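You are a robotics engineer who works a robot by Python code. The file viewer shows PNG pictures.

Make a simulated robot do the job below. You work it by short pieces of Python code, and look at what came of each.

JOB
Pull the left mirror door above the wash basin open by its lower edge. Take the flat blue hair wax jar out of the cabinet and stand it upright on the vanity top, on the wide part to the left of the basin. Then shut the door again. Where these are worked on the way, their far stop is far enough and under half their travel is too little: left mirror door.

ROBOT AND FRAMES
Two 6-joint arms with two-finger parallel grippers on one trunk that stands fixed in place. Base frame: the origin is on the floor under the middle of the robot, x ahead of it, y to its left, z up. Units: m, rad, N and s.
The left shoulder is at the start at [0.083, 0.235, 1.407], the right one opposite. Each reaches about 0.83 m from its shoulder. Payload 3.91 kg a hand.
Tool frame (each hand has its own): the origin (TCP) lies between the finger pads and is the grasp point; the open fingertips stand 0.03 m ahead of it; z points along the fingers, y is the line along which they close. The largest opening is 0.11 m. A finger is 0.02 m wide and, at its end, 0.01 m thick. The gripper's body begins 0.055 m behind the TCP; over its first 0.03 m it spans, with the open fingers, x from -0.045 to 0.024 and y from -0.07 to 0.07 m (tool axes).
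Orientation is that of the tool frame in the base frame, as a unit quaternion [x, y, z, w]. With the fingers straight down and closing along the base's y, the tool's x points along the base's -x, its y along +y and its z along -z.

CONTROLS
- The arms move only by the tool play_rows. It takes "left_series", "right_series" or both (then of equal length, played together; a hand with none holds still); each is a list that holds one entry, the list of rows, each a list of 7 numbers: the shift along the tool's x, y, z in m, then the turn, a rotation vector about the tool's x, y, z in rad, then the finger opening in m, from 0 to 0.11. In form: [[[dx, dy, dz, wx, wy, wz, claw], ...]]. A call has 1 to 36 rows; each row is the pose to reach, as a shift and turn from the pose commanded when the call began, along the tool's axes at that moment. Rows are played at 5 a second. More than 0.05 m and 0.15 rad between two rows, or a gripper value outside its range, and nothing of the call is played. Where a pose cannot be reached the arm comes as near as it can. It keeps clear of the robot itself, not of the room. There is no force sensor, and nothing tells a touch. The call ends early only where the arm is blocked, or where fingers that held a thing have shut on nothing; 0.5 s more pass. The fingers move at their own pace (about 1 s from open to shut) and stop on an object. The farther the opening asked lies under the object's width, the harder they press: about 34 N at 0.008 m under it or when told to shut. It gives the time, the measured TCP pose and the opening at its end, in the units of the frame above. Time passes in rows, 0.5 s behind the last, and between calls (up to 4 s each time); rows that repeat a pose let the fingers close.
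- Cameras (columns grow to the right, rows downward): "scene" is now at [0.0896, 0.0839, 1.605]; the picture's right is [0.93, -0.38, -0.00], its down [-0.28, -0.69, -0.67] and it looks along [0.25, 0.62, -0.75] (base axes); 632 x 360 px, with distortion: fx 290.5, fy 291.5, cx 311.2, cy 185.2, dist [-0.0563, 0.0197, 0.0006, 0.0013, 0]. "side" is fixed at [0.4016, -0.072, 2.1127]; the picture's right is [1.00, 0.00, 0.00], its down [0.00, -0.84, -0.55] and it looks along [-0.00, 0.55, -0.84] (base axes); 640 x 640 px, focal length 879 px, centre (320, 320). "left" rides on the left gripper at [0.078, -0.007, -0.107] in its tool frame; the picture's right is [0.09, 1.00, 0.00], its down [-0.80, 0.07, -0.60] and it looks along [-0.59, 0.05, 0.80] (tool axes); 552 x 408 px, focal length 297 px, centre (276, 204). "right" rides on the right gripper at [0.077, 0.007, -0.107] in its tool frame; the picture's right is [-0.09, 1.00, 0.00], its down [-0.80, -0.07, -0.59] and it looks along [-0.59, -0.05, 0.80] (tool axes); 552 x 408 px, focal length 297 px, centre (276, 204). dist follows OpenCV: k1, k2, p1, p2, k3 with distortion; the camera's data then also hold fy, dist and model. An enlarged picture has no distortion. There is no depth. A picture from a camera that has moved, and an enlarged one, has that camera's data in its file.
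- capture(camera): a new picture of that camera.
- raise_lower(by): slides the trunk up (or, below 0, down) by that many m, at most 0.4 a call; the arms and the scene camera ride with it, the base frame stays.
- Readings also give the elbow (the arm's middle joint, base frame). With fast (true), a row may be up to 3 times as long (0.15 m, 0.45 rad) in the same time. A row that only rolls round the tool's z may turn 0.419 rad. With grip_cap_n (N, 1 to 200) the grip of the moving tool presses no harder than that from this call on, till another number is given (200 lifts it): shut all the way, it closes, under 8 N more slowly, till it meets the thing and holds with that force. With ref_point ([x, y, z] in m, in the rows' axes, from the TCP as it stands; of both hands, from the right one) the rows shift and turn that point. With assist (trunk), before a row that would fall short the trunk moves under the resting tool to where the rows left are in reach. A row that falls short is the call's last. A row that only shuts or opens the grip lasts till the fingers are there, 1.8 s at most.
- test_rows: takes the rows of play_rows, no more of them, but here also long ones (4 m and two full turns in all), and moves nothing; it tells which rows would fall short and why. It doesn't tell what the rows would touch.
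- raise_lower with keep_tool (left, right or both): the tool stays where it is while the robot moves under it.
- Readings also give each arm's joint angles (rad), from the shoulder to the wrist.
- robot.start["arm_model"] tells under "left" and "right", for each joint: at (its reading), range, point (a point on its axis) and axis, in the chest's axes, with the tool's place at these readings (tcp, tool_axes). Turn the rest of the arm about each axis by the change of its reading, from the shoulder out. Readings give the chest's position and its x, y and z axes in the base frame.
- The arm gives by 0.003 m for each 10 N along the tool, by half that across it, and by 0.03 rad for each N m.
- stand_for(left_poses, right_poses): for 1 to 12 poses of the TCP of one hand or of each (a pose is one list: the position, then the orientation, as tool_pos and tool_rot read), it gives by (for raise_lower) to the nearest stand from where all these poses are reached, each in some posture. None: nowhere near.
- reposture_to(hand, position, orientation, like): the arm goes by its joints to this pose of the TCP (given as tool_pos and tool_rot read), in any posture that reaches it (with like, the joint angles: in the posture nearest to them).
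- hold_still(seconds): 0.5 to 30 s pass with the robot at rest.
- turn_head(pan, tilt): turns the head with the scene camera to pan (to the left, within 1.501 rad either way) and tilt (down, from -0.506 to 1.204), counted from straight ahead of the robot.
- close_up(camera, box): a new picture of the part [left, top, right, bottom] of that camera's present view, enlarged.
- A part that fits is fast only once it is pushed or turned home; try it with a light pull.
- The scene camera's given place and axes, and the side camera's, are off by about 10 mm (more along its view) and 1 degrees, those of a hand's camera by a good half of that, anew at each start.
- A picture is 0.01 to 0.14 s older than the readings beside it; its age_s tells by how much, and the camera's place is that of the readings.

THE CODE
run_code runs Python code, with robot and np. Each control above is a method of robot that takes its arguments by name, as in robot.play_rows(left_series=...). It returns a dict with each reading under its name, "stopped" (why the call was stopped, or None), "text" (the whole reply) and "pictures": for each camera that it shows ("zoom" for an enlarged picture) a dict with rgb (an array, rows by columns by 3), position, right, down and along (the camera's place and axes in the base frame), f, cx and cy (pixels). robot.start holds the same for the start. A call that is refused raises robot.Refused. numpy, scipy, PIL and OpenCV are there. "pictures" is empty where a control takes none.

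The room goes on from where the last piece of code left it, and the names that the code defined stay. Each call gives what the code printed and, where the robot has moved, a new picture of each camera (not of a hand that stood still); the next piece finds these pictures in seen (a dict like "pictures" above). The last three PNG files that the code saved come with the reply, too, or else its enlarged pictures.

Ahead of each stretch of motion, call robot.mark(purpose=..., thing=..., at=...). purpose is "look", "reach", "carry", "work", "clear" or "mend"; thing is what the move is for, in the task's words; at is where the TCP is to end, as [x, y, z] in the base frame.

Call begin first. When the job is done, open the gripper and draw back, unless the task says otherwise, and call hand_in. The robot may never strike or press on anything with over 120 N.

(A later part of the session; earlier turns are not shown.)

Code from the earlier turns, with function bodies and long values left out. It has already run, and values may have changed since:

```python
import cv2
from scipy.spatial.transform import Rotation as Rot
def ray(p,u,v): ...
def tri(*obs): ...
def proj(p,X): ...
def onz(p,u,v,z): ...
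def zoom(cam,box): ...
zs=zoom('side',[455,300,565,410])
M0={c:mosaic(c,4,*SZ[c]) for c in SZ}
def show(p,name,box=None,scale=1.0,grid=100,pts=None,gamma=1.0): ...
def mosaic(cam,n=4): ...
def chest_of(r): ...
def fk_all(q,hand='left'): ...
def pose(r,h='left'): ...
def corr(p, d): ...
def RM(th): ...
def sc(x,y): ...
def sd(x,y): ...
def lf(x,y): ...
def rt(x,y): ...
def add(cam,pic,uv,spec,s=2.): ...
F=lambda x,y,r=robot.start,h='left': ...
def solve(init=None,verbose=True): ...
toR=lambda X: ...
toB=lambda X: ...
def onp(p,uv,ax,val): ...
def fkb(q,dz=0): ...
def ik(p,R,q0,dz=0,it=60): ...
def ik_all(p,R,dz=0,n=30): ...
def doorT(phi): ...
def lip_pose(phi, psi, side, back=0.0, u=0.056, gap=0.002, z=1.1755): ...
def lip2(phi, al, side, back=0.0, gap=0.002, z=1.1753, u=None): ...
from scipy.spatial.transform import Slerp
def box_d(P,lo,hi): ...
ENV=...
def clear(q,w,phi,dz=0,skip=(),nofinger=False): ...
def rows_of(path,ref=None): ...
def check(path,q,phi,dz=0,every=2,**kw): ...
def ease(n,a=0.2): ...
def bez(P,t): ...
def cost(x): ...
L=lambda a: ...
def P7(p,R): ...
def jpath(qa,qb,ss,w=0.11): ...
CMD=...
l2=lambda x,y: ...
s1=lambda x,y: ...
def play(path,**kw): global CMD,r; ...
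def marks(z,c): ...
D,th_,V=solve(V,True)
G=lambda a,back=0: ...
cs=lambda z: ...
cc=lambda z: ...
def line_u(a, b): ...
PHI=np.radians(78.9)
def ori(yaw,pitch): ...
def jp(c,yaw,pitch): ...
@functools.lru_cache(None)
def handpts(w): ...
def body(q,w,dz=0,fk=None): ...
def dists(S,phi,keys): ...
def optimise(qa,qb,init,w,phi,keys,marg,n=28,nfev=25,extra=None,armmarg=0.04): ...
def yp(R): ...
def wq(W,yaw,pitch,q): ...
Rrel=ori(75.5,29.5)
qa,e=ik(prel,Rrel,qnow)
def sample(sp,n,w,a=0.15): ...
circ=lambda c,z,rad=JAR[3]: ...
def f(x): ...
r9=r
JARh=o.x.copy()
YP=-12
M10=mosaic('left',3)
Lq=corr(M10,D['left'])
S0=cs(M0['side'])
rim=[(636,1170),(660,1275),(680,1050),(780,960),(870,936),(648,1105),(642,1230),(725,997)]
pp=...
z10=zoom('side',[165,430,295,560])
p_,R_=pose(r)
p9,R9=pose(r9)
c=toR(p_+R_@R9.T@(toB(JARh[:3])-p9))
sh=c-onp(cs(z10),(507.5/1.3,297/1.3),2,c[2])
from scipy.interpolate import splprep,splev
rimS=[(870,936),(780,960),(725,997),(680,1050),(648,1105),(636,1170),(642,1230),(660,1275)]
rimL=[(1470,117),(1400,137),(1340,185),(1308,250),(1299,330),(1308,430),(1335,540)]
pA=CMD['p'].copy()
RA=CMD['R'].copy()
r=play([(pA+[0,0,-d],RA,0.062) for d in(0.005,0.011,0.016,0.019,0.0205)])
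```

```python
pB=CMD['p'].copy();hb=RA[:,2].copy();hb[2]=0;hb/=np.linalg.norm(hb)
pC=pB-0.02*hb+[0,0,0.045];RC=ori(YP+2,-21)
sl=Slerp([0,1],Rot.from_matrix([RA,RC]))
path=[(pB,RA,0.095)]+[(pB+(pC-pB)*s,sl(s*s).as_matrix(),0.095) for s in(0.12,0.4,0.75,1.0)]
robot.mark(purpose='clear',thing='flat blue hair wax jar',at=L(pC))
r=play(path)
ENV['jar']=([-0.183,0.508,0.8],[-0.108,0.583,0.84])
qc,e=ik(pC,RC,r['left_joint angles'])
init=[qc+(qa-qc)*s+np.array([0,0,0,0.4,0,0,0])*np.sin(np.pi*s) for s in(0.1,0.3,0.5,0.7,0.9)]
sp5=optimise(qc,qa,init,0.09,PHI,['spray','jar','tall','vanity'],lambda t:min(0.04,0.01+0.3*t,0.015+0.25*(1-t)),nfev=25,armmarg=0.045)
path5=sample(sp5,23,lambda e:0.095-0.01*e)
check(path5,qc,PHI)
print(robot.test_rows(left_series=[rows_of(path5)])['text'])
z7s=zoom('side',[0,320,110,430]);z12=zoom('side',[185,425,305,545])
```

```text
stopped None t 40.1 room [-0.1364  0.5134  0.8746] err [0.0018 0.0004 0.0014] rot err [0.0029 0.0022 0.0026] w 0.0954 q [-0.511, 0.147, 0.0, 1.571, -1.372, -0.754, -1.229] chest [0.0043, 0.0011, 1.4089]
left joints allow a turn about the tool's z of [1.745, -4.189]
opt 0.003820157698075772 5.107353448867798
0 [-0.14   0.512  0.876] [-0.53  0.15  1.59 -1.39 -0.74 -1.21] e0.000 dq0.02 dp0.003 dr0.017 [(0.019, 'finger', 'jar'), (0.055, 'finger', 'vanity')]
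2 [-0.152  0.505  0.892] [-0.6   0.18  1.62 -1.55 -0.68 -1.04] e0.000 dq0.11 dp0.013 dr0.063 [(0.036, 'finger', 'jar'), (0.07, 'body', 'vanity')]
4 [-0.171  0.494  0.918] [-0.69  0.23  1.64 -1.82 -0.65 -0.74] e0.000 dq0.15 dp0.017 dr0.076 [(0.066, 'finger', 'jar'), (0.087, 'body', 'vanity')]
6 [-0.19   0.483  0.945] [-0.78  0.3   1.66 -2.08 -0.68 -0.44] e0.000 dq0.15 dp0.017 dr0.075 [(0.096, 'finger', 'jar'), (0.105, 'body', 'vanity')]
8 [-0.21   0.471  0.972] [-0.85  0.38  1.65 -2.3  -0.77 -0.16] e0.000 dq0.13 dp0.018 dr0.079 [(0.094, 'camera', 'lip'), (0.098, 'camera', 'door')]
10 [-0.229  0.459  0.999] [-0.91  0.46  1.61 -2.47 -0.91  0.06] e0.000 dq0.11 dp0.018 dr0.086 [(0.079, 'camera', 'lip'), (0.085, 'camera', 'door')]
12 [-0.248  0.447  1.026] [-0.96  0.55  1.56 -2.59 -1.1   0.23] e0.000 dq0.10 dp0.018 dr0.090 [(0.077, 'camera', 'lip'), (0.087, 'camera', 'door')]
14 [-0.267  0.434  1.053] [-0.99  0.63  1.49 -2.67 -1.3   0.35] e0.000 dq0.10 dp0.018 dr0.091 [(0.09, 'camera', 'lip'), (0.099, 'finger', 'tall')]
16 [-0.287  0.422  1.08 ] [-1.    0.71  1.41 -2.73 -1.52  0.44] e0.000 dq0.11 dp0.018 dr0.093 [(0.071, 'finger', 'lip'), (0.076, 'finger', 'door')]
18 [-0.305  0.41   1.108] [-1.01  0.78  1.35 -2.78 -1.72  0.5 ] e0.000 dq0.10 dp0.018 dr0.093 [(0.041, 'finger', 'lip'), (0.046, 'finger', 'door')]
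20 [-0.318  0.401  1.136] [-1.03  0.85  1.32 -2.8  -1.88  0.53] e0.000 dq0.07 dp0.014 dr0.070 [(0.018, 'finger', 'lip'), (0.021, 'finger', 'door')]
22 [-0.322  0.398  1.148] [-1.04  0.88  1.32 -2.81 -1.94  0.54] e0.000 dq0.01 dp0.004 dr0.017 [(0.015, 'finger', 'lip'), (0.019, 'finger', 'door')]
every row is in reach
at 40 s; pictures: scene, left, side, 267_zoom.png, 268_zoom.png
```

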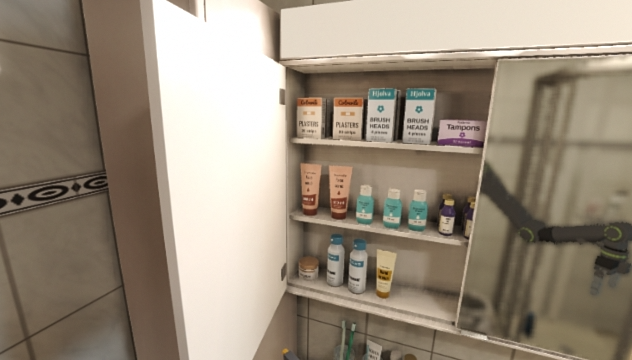

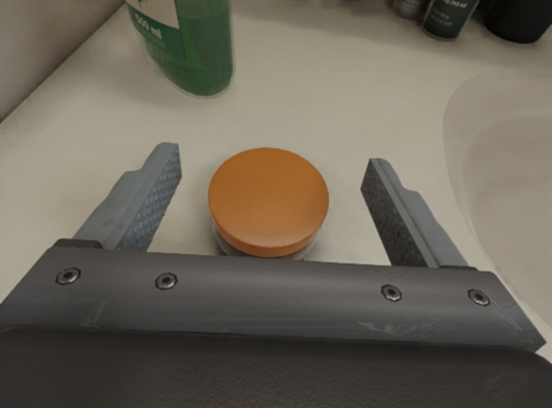

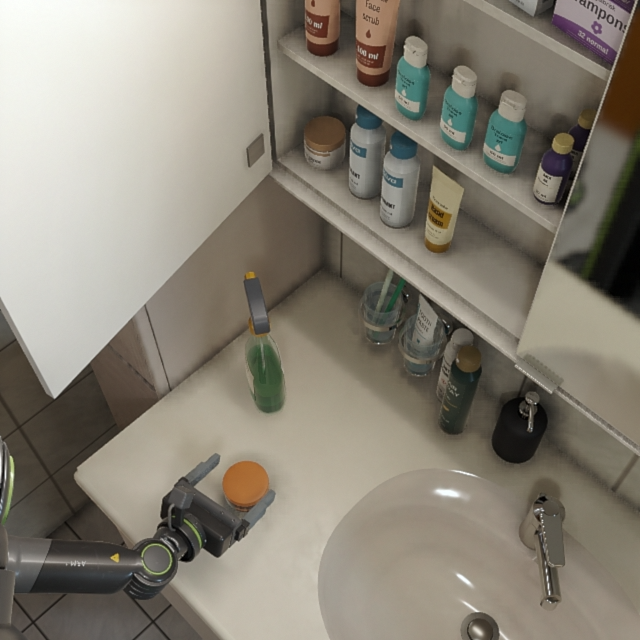

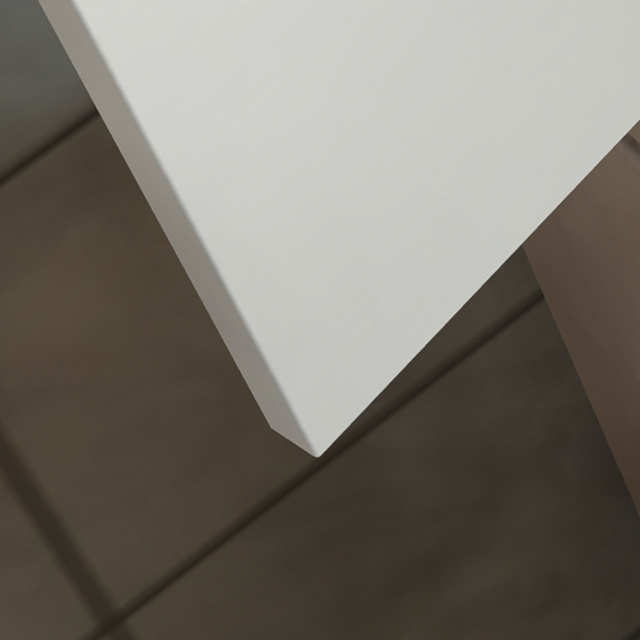

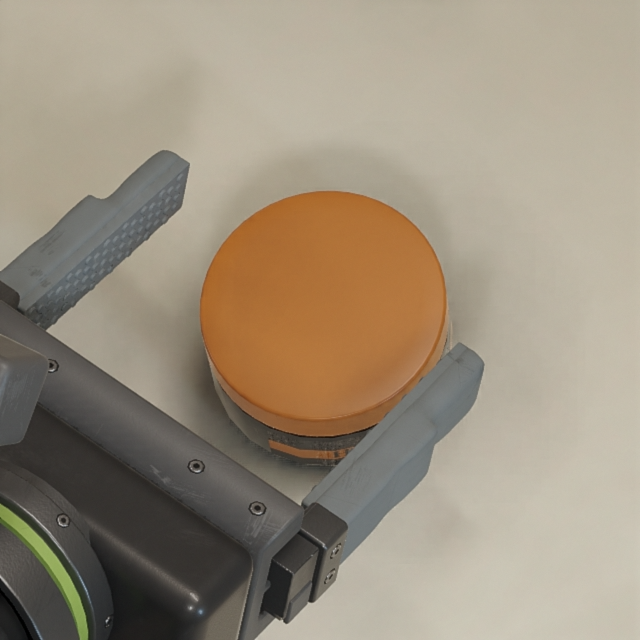

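```python
pe,Re=G(79);qe,_=ik(pe,Re,qa)
qm,_=ik(G(79,0.006)[0]+[0,0,-0.006],Slerp([0,1],Rot.from_matrix([Rrel,Re]))(0.6).as_matrix(),qa)
full=lambda t:sp5(t/0.93) if t<0.93 else bez([qa,qm,qe],(t-0.93)/0.07)
path5=sample(full,26,lambda e:0.095-0.019*e,0.2);path5[-1]=(pe,Re,0.076)
check(path5,qc,PHI,every=1,skip=('vanity',))
t=robot.test_rows(left_series=[rows_of(path5)])['text'];print(t)
if t=='every row is in reach':
    robot.mark(purpose='reach',thing='lower edge of the left mirror door',at=L(pe))
    r=play(path5+[(pe,Re,0.045)])
    z13l=zoom('left',[190,110,370,243])
```

```text
0 [-0.14   0.512  0.875] [-0.53  0.15  1.59 -1.39 -0.74 -1.22] e0.000 dq0.02 dp0.002 dr0.012 [(0.018, 'finger', 'jar'), (0.1, 'finger', 'spray')]
1 [-0.143  0.51   0.879] [-0.55  0.15  1.59 -1.43 -0.73 -1.17] e0.000 dq0.04 dp0.006 dr0.028 [(0.023, 'finger', 'jar'), (0.101, 'finger', 'spray')]
2 [-0.148  0.507  0.886] [-0.58  0.16  1.61 -1.49 -0.7  -1.1 ] e0.000 dq0.07 dp0.009 dr0.043 [(0.03, 'finger', 'jar'), (0.102, 'finger', 'spray')]
3 [-0.155  0.504  0.895] [-0.61  0.18  1.62 -1.58 -0.68 -1.  ] e0.000 dq0.10 dp0.012 dr0.057 [(0.04, 'finger', 'jar'), (0.104, 'finger', 'spray')]
4 [-0.163  0.499  0.907] [-0.65  0.21  1.63 -1.7  -0.66 -0.87] e0.000 dq0.13 dp0.015 dr0.070 [(0.053, 'finger', 'jar'), (0.106, 'finger', 'spray')]
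5 [-0.172  0.493  0.92 ] [-0.7   0.24  1.65 -1.84 -0.65 -0.72] e0.000 dq0.15 dp0.017 dr0.075 [(0.068, 'finger', 'jar'), (0.108, 'finger', 'spray')]
6 [-0.182  0.488  0.933] [-0.74  0.27  1.65 -1.97 -0.66 -0.57] e0.000 dq0.15 dp0.017 dr0.074 [(0.083, 'finger', 'jar'), (0.111, 'finger', 'spray')]
7 [-0.191  0.482  0.946] [-0.78  0.3   1.66 -2.09 -0.68 -0.42] e0.000 dq0.15 dp0.017 dr0.074 [(0.098, 'finger', 'jar'), (0.112, 'camera', 'lip')]
8 [-0.201  0.476  0.959] [-0.82  0.34  1.65 -2.2  -0.72 -0.28] e0.000 dq0.14 dp0.017 dr0.075 [(0.102, 'camera', 'lip'), (0.106, 'camera', 'door')]
9 [-0.211  0.471  0.973] [-0.85  0.38  1.65 -2.31 -0.77 -0.15] e0.000 dq0.13 dp0.017 dr0.078 [(0.093, 'camera', 'lip'), (0.097, 'camera', 'door')]
10 [-0.22   0.465  0.986] [-0.89  0.42  1.63 -2.4  -0.84 -0.04] e0.000 dq0.12 dp0.017 dr0.082 [(0.086, 'camera', 'lip'), (0.09, 'camera', 'door')]
11 [-0.229  0.459  1.   ] [-0.91  0.47  1.61 -2.47 -0.92  0.07] e0.000 dq0.10 dp0.017 dr0.085 [(0.079, 'camera', 'lip'), (0.085, 'camera', 'door')]
12 [-0.238  0.453  1.013] [-0.94  0.51  1.59 -2.54 -1.    0.16] e0.000 dq0.09 dp0.017 dr0.087 [(0.076, 'camera', 'lip'), (0.084, 'camera', 'door')]
13 [-0.248  0.447  1.026] [-0.96  0.55  1.56 -2.59 -1.1   0.23] e0.000 dq0.09 dp0.017 dr0.088 [(0.077, 'camera', 'lip'), (0.087, 'camera', 'door')]
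14 [-0.257  0.441  1.039] [-0.98  0.59  1.53 -2.64 -1.2   0.3 ] e0.000 dq0.10 dp0.017 dr0.089 [(0.082, 'camera', 'lip'), (0.094, 'camera', 'door')]
15 [-0.267  0.435  1.053] [-0.99  0.63  1.49 -2.67 -1.3   0.35] e0.000 dq0.10 dp0.017 dr0.089 [(0.09, 'camera', 'lip'), (0.101, 'finger', 'tall')]
16 [-0.277  0.428  1.066] [-1.    0.67  1.45 -2.7  -1.4   0.4 ] e0.000 dq0.10 dp0.017 dr0.090 [(0.088, 'finger', 'lip'), (0.093, 'finger', 'door')]
17 [-0.286  0.422  1.079] [-1.    0.7   1.41 -2.73 -1.51  0.44] e0.000 dq0.11 dp0.017 dr0.091 [(0.072, 'finger', 'lip'), (0.077, 'finger', 'door')]
18 [-0.296  0.416  1.092] [-1.01  0.74  1.38 -2.76 -1.61  0.47] e0.000 dq0.10 dp0.017 dr0.092 [(0.057, 'finger', 'lip'), (0.062, 'finger', 'door')]
19 [-0.304  0.41   1.107] [-1.01  0.78  1.35 -2.78 -1.71  0.5 ] e0.000 dq0.10 dp0.018 dr0.092 [(0.042, 'finger', 'lip'), (0.047, 'finger', 'door')]
20 [-0.312  0.405  1.122] [-1.02  0.81  1.33 -2.79 -1.81  0.52] e0.000 dq0.09 dp0.018 dr0.091 [(0.028, 'finger', 'lip'), (0.032, 'finger', 'door')]
21 [-0.318  0.401  1.137] [-1.03  0.85  1.32 -2.8  -1.88  0.53] e0.000 dq0.08 dp0.017 dr0.082 [(0.016, 'finger', 'lip'), (0.021, 'finger', 'door')]
22 [-0.322  0.398  1.149] [-1.04  0.88  1.32 -2.81 -1.94  0.54] e0.000 dq0.05 dp0.013 dr0.062 [(0.011, 'finger', 'lip'), (0.017, 'finger', 'door')]
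23 [-0.32   0.399  1.16 ] [-1.07  0.91  1.36 -2.8  -1.94  0.54] e0.000 dq0.03 dp0.011 dr0.031 [(0.009, 'finger', 'lip'), (0.011, 'finger', 'door')]
24 [-0.317  0.399  1.167] [-1.08  0.93  1.38 -2.8  -1.94  0.53] e0.000 dq0.02 dp0.007 dr0.019 [(0.007, 'finger', 'door'), (0.009, 'finger', 'lip')]
25 [-0.315  0.4    1.17 ] [-1.09  0.94  1.39 -2.79 -1.94  0.53] e0.000 dq0.01 dp0.003 dr0.008 [(0.005, 'finger', 'door'), (0.01, 'finger', 'lip')]
every row is in reach
stopped None t 46.4 room [-0.3138  0.3999  1.171 ] err [0.0015 0.0003 0.0012] rot err [-0.0024  0.0037 -0.0023] w 0.0557 q [-1.073, 0.939, 0.0, 1.388, -2.8, -1.932, 0.536] chest [0.0014, 0.0017, 1.4076]
left joints allow a turn about the tool's z of [3.491, -2.443]
at 46 s; pictures: scene, left, side, 272_zoom.png
```

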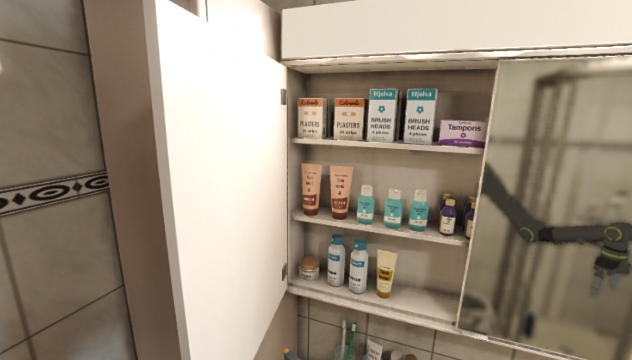

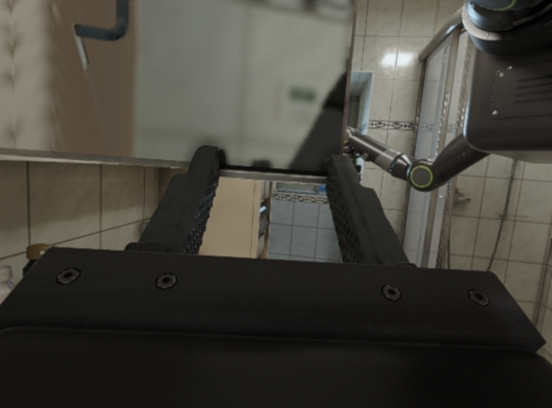

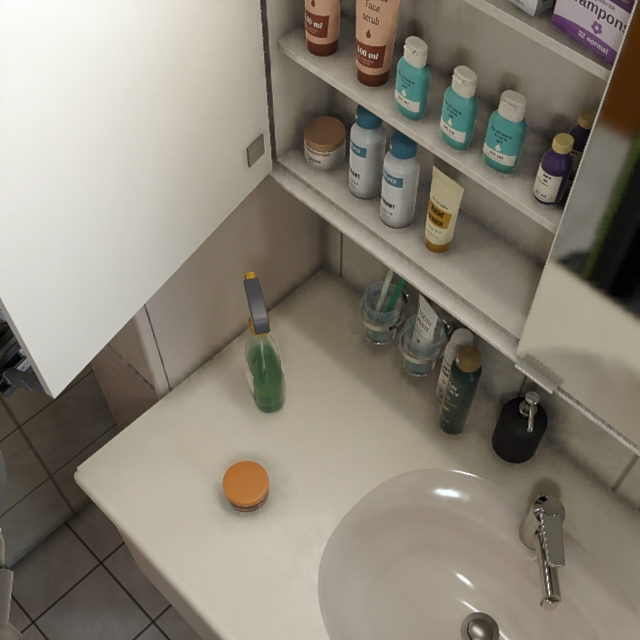

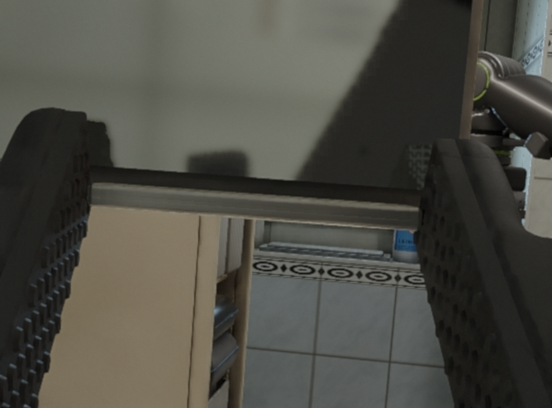

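```python
angs=79*(1-ease(30,0.25))
path=[(*G(a),0.045) for a in angs]
t=robot.test_rows(left_series=[rows_of(path)])['text'];print(t,angs.round(1))
if t=='every row is in reach':
    robot.mark(purpose='work',thing='left mirror door',at=L(G(0)[0]))
    r=play(path)
    z14s=zoom('side',[440,295,540,395]);z14l=zoom('left',[190,110,370,243])
```

```text
every row is in reach [78.6 77.7 76.4 74.7 72.4 69.8 66.7 63.3 59.9 56.5 53.1 49.7 46.3 42.9
 39.5 36.1 32.7 29.2 25.8 22.4 19.  15.6 12.3  9.1  6.5  4.3  2.5  1.2
  0.4  0. ]
stopped None t 52.7 room [0.0536 0.7766 1.1697] err [-0.0001 -0.0017 -0.0001] rot err [ 0.0005 -0.0027  0.0044] w 0.0555 q [0.222, 0.414, 0.0, 1.314, -1.887, -0.894, -1.042] chest [0.0055, -0.0002, 1.4073]
left joints allow a turn about the tool's z of [1.92, -4.014]
at 53 s; pictures: scene, left, side, 276_zoom.png, 277_zoom.png
```

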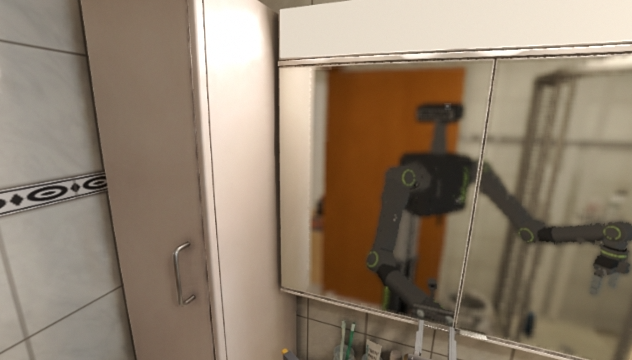

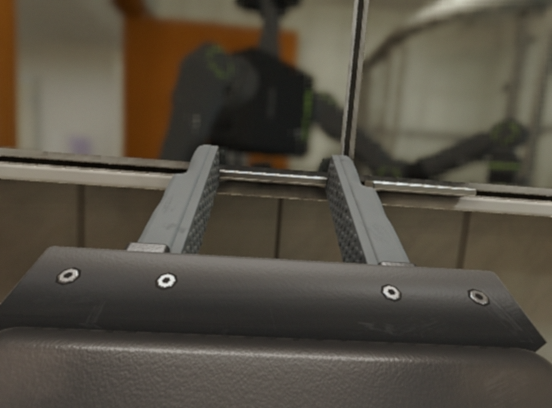

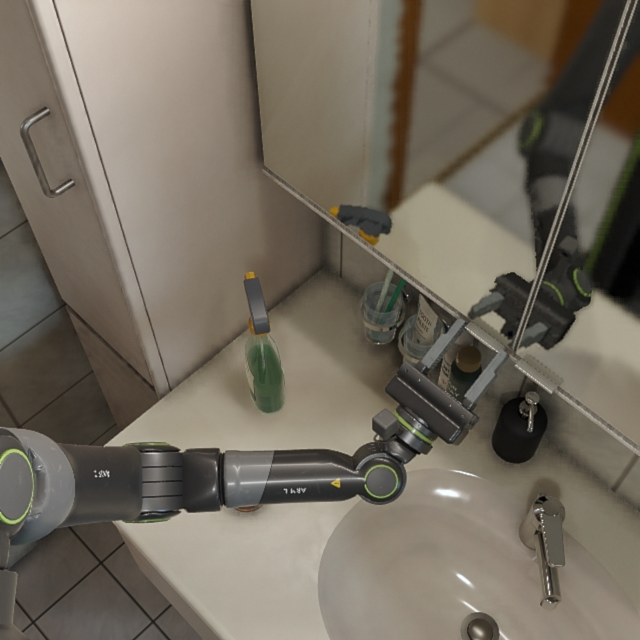

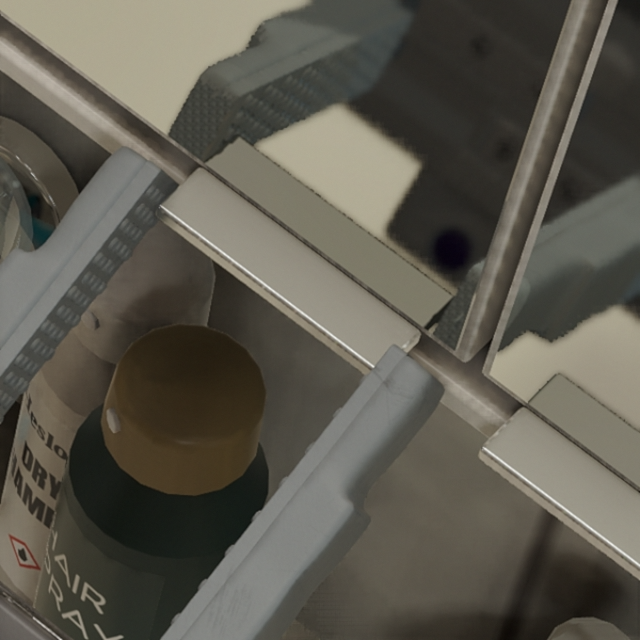

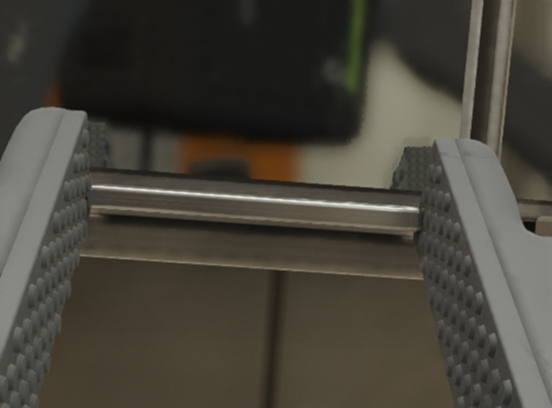

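```python
p0,R0=CMD['p'].copy(),CMD['R'].copy();pend=p0+toB([-0.01,-0.15,-0.02])
path=[(p0,R0,0.068)]+[(p0+(pend-p0)*s,R0,0.068+0.042*np.clip((s-0.2)/0.6,0,1)) for s in ease(9,0.3)]
check(path,np.array(r['left_joint angles']),0)
t=robot.test_rows(left_series=[rows_of(path)])['text'];print(t)
if t=='every row is in reach':
    robot.mark(purpose='clear',thing='left mirror door',at=L(pend))
    r=play(path)
    z15=zoom('side',[455,300,565,410]);z16=zoom('side',[185,425,305,545])
    g=lambda z:cv2.cvtColor(z['rgb'][80:330,40:350],cv2.COLOR_RGB2GRAY).astype(np.float32)
    print('lip shift px',cv2.phaseCorrelate(g(zs),g(z15)))
```

```text
0 [0.054 0.778 1.17 ] [ 0.22  0.41  1.32 -1.88 -0.88 -1.06] e0.000 dq0.01 dp0.001 dr0.008 [(0.002, 'finger', 'panel'), (0.004, 'finger', 'cabR')]
2 [0.052 0.759 1.167] [ 0.17  0.39  1.39 -1.88 -0.89 -1.09] e0.000 dq0.05 dp0.014 dr0.000 [(0.013, 'finger', 'lip'), (0.016, 'finger', 'lipR')]
4 [0.049 0.715 1.161] [ 0.08  0.33  1.52 -1.91 -0.89 -1.14] e0.000 dq0.07 dp0.023 dr0.000 [(0.056, 'finger', 'lip'), (0.056, 'finger', 'lipR')]
6 [0.046 0.669 1.155] [-0.02  0.25  1.64 -1.97 -0.89 -1.17] e0.000 dq0.05 dp0.023 dr0.000 [(0.101, 'finger', 'lipR'), (0.103, 'finger', 'lip')]
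8 [0.044 0.634 1.151] [-0.09  0.17  1.71 -2.05 -0.88 -1.16] e0.000 dq0.03 dp0.014 dr0.000 [(0.137, 'finger', 'lipR'), (0.138, 'finger', 'lip')]
9 [0.044 0.628 1.15 ] [-0.1   0.16  1.72 -2.06 -0.88 -1.16] e0.000 dq0.01 dp0.005 dr0.000 [(0.142, 'finger', 'lipR'), (0.143, 'finger', 'lip')]
every row is in reach
stopped None t 55.5 room [0.0433 0.6284 1.1495] err [-0.0004  0.0002 -0.0003] rot err [-0.0028  0.0054  0.0027] w 0.1099 q [-0.096, 0.168, 0.0, 1.71, -2.061, -0.885, -1.154] chest [0.0056, -0.0004, 1.4062]
left joints allow a turn about the tool's z of [1.745, -4.014]
lip shift px ((-0.6358724094828005, 0.5085124124251621), 0.7576368976593018)
at 56 s; pictures: scene, left, side, 281_zoom.png, 282_zoom.png
```

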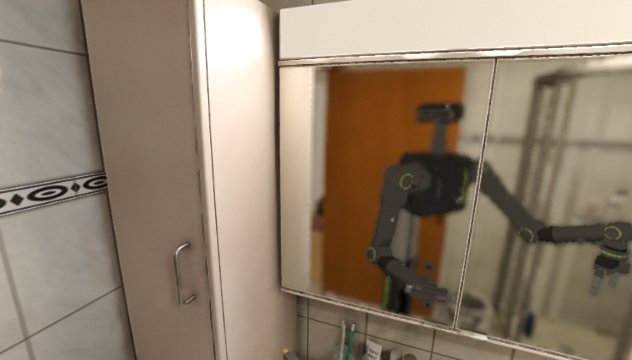

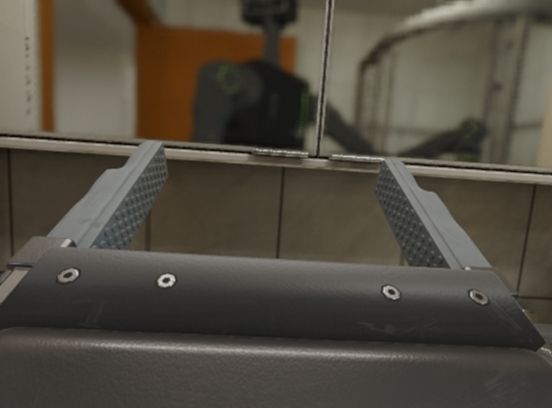

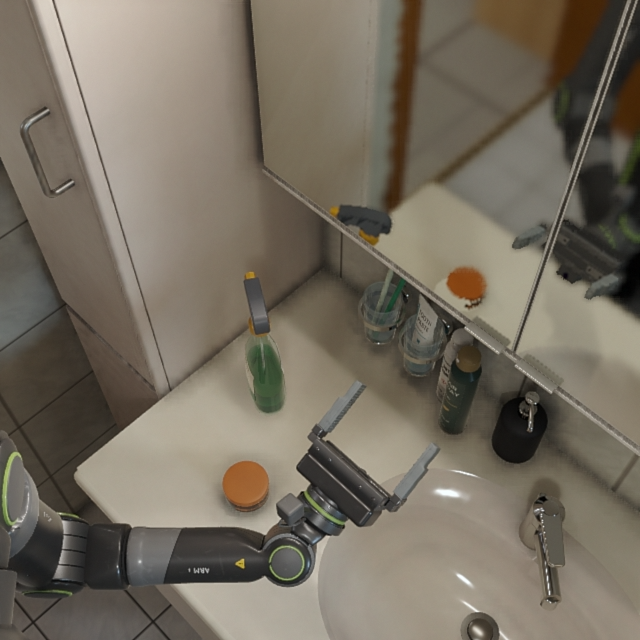

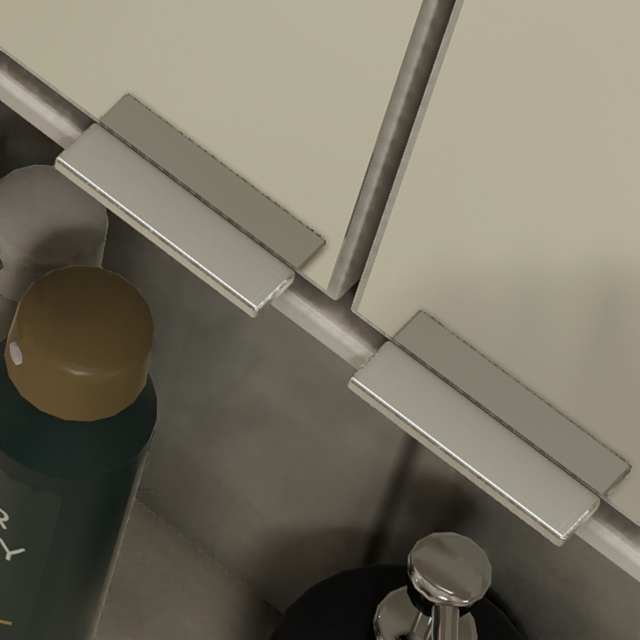

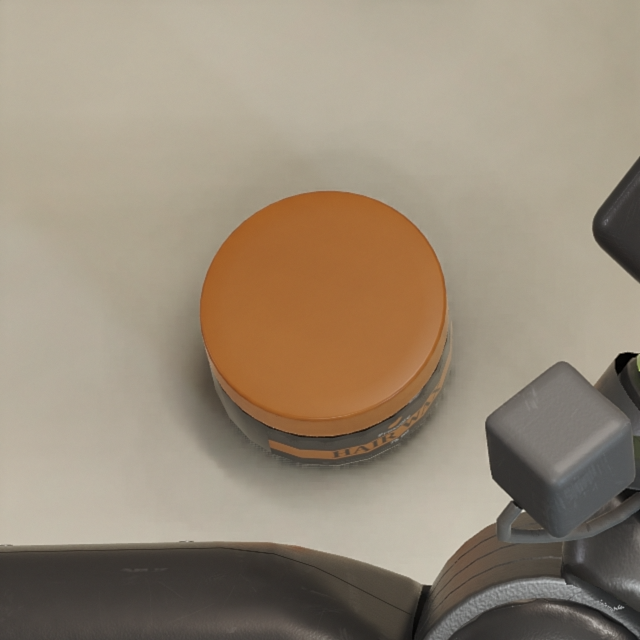

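Request:
hand_in()

```text
Handed in.
```

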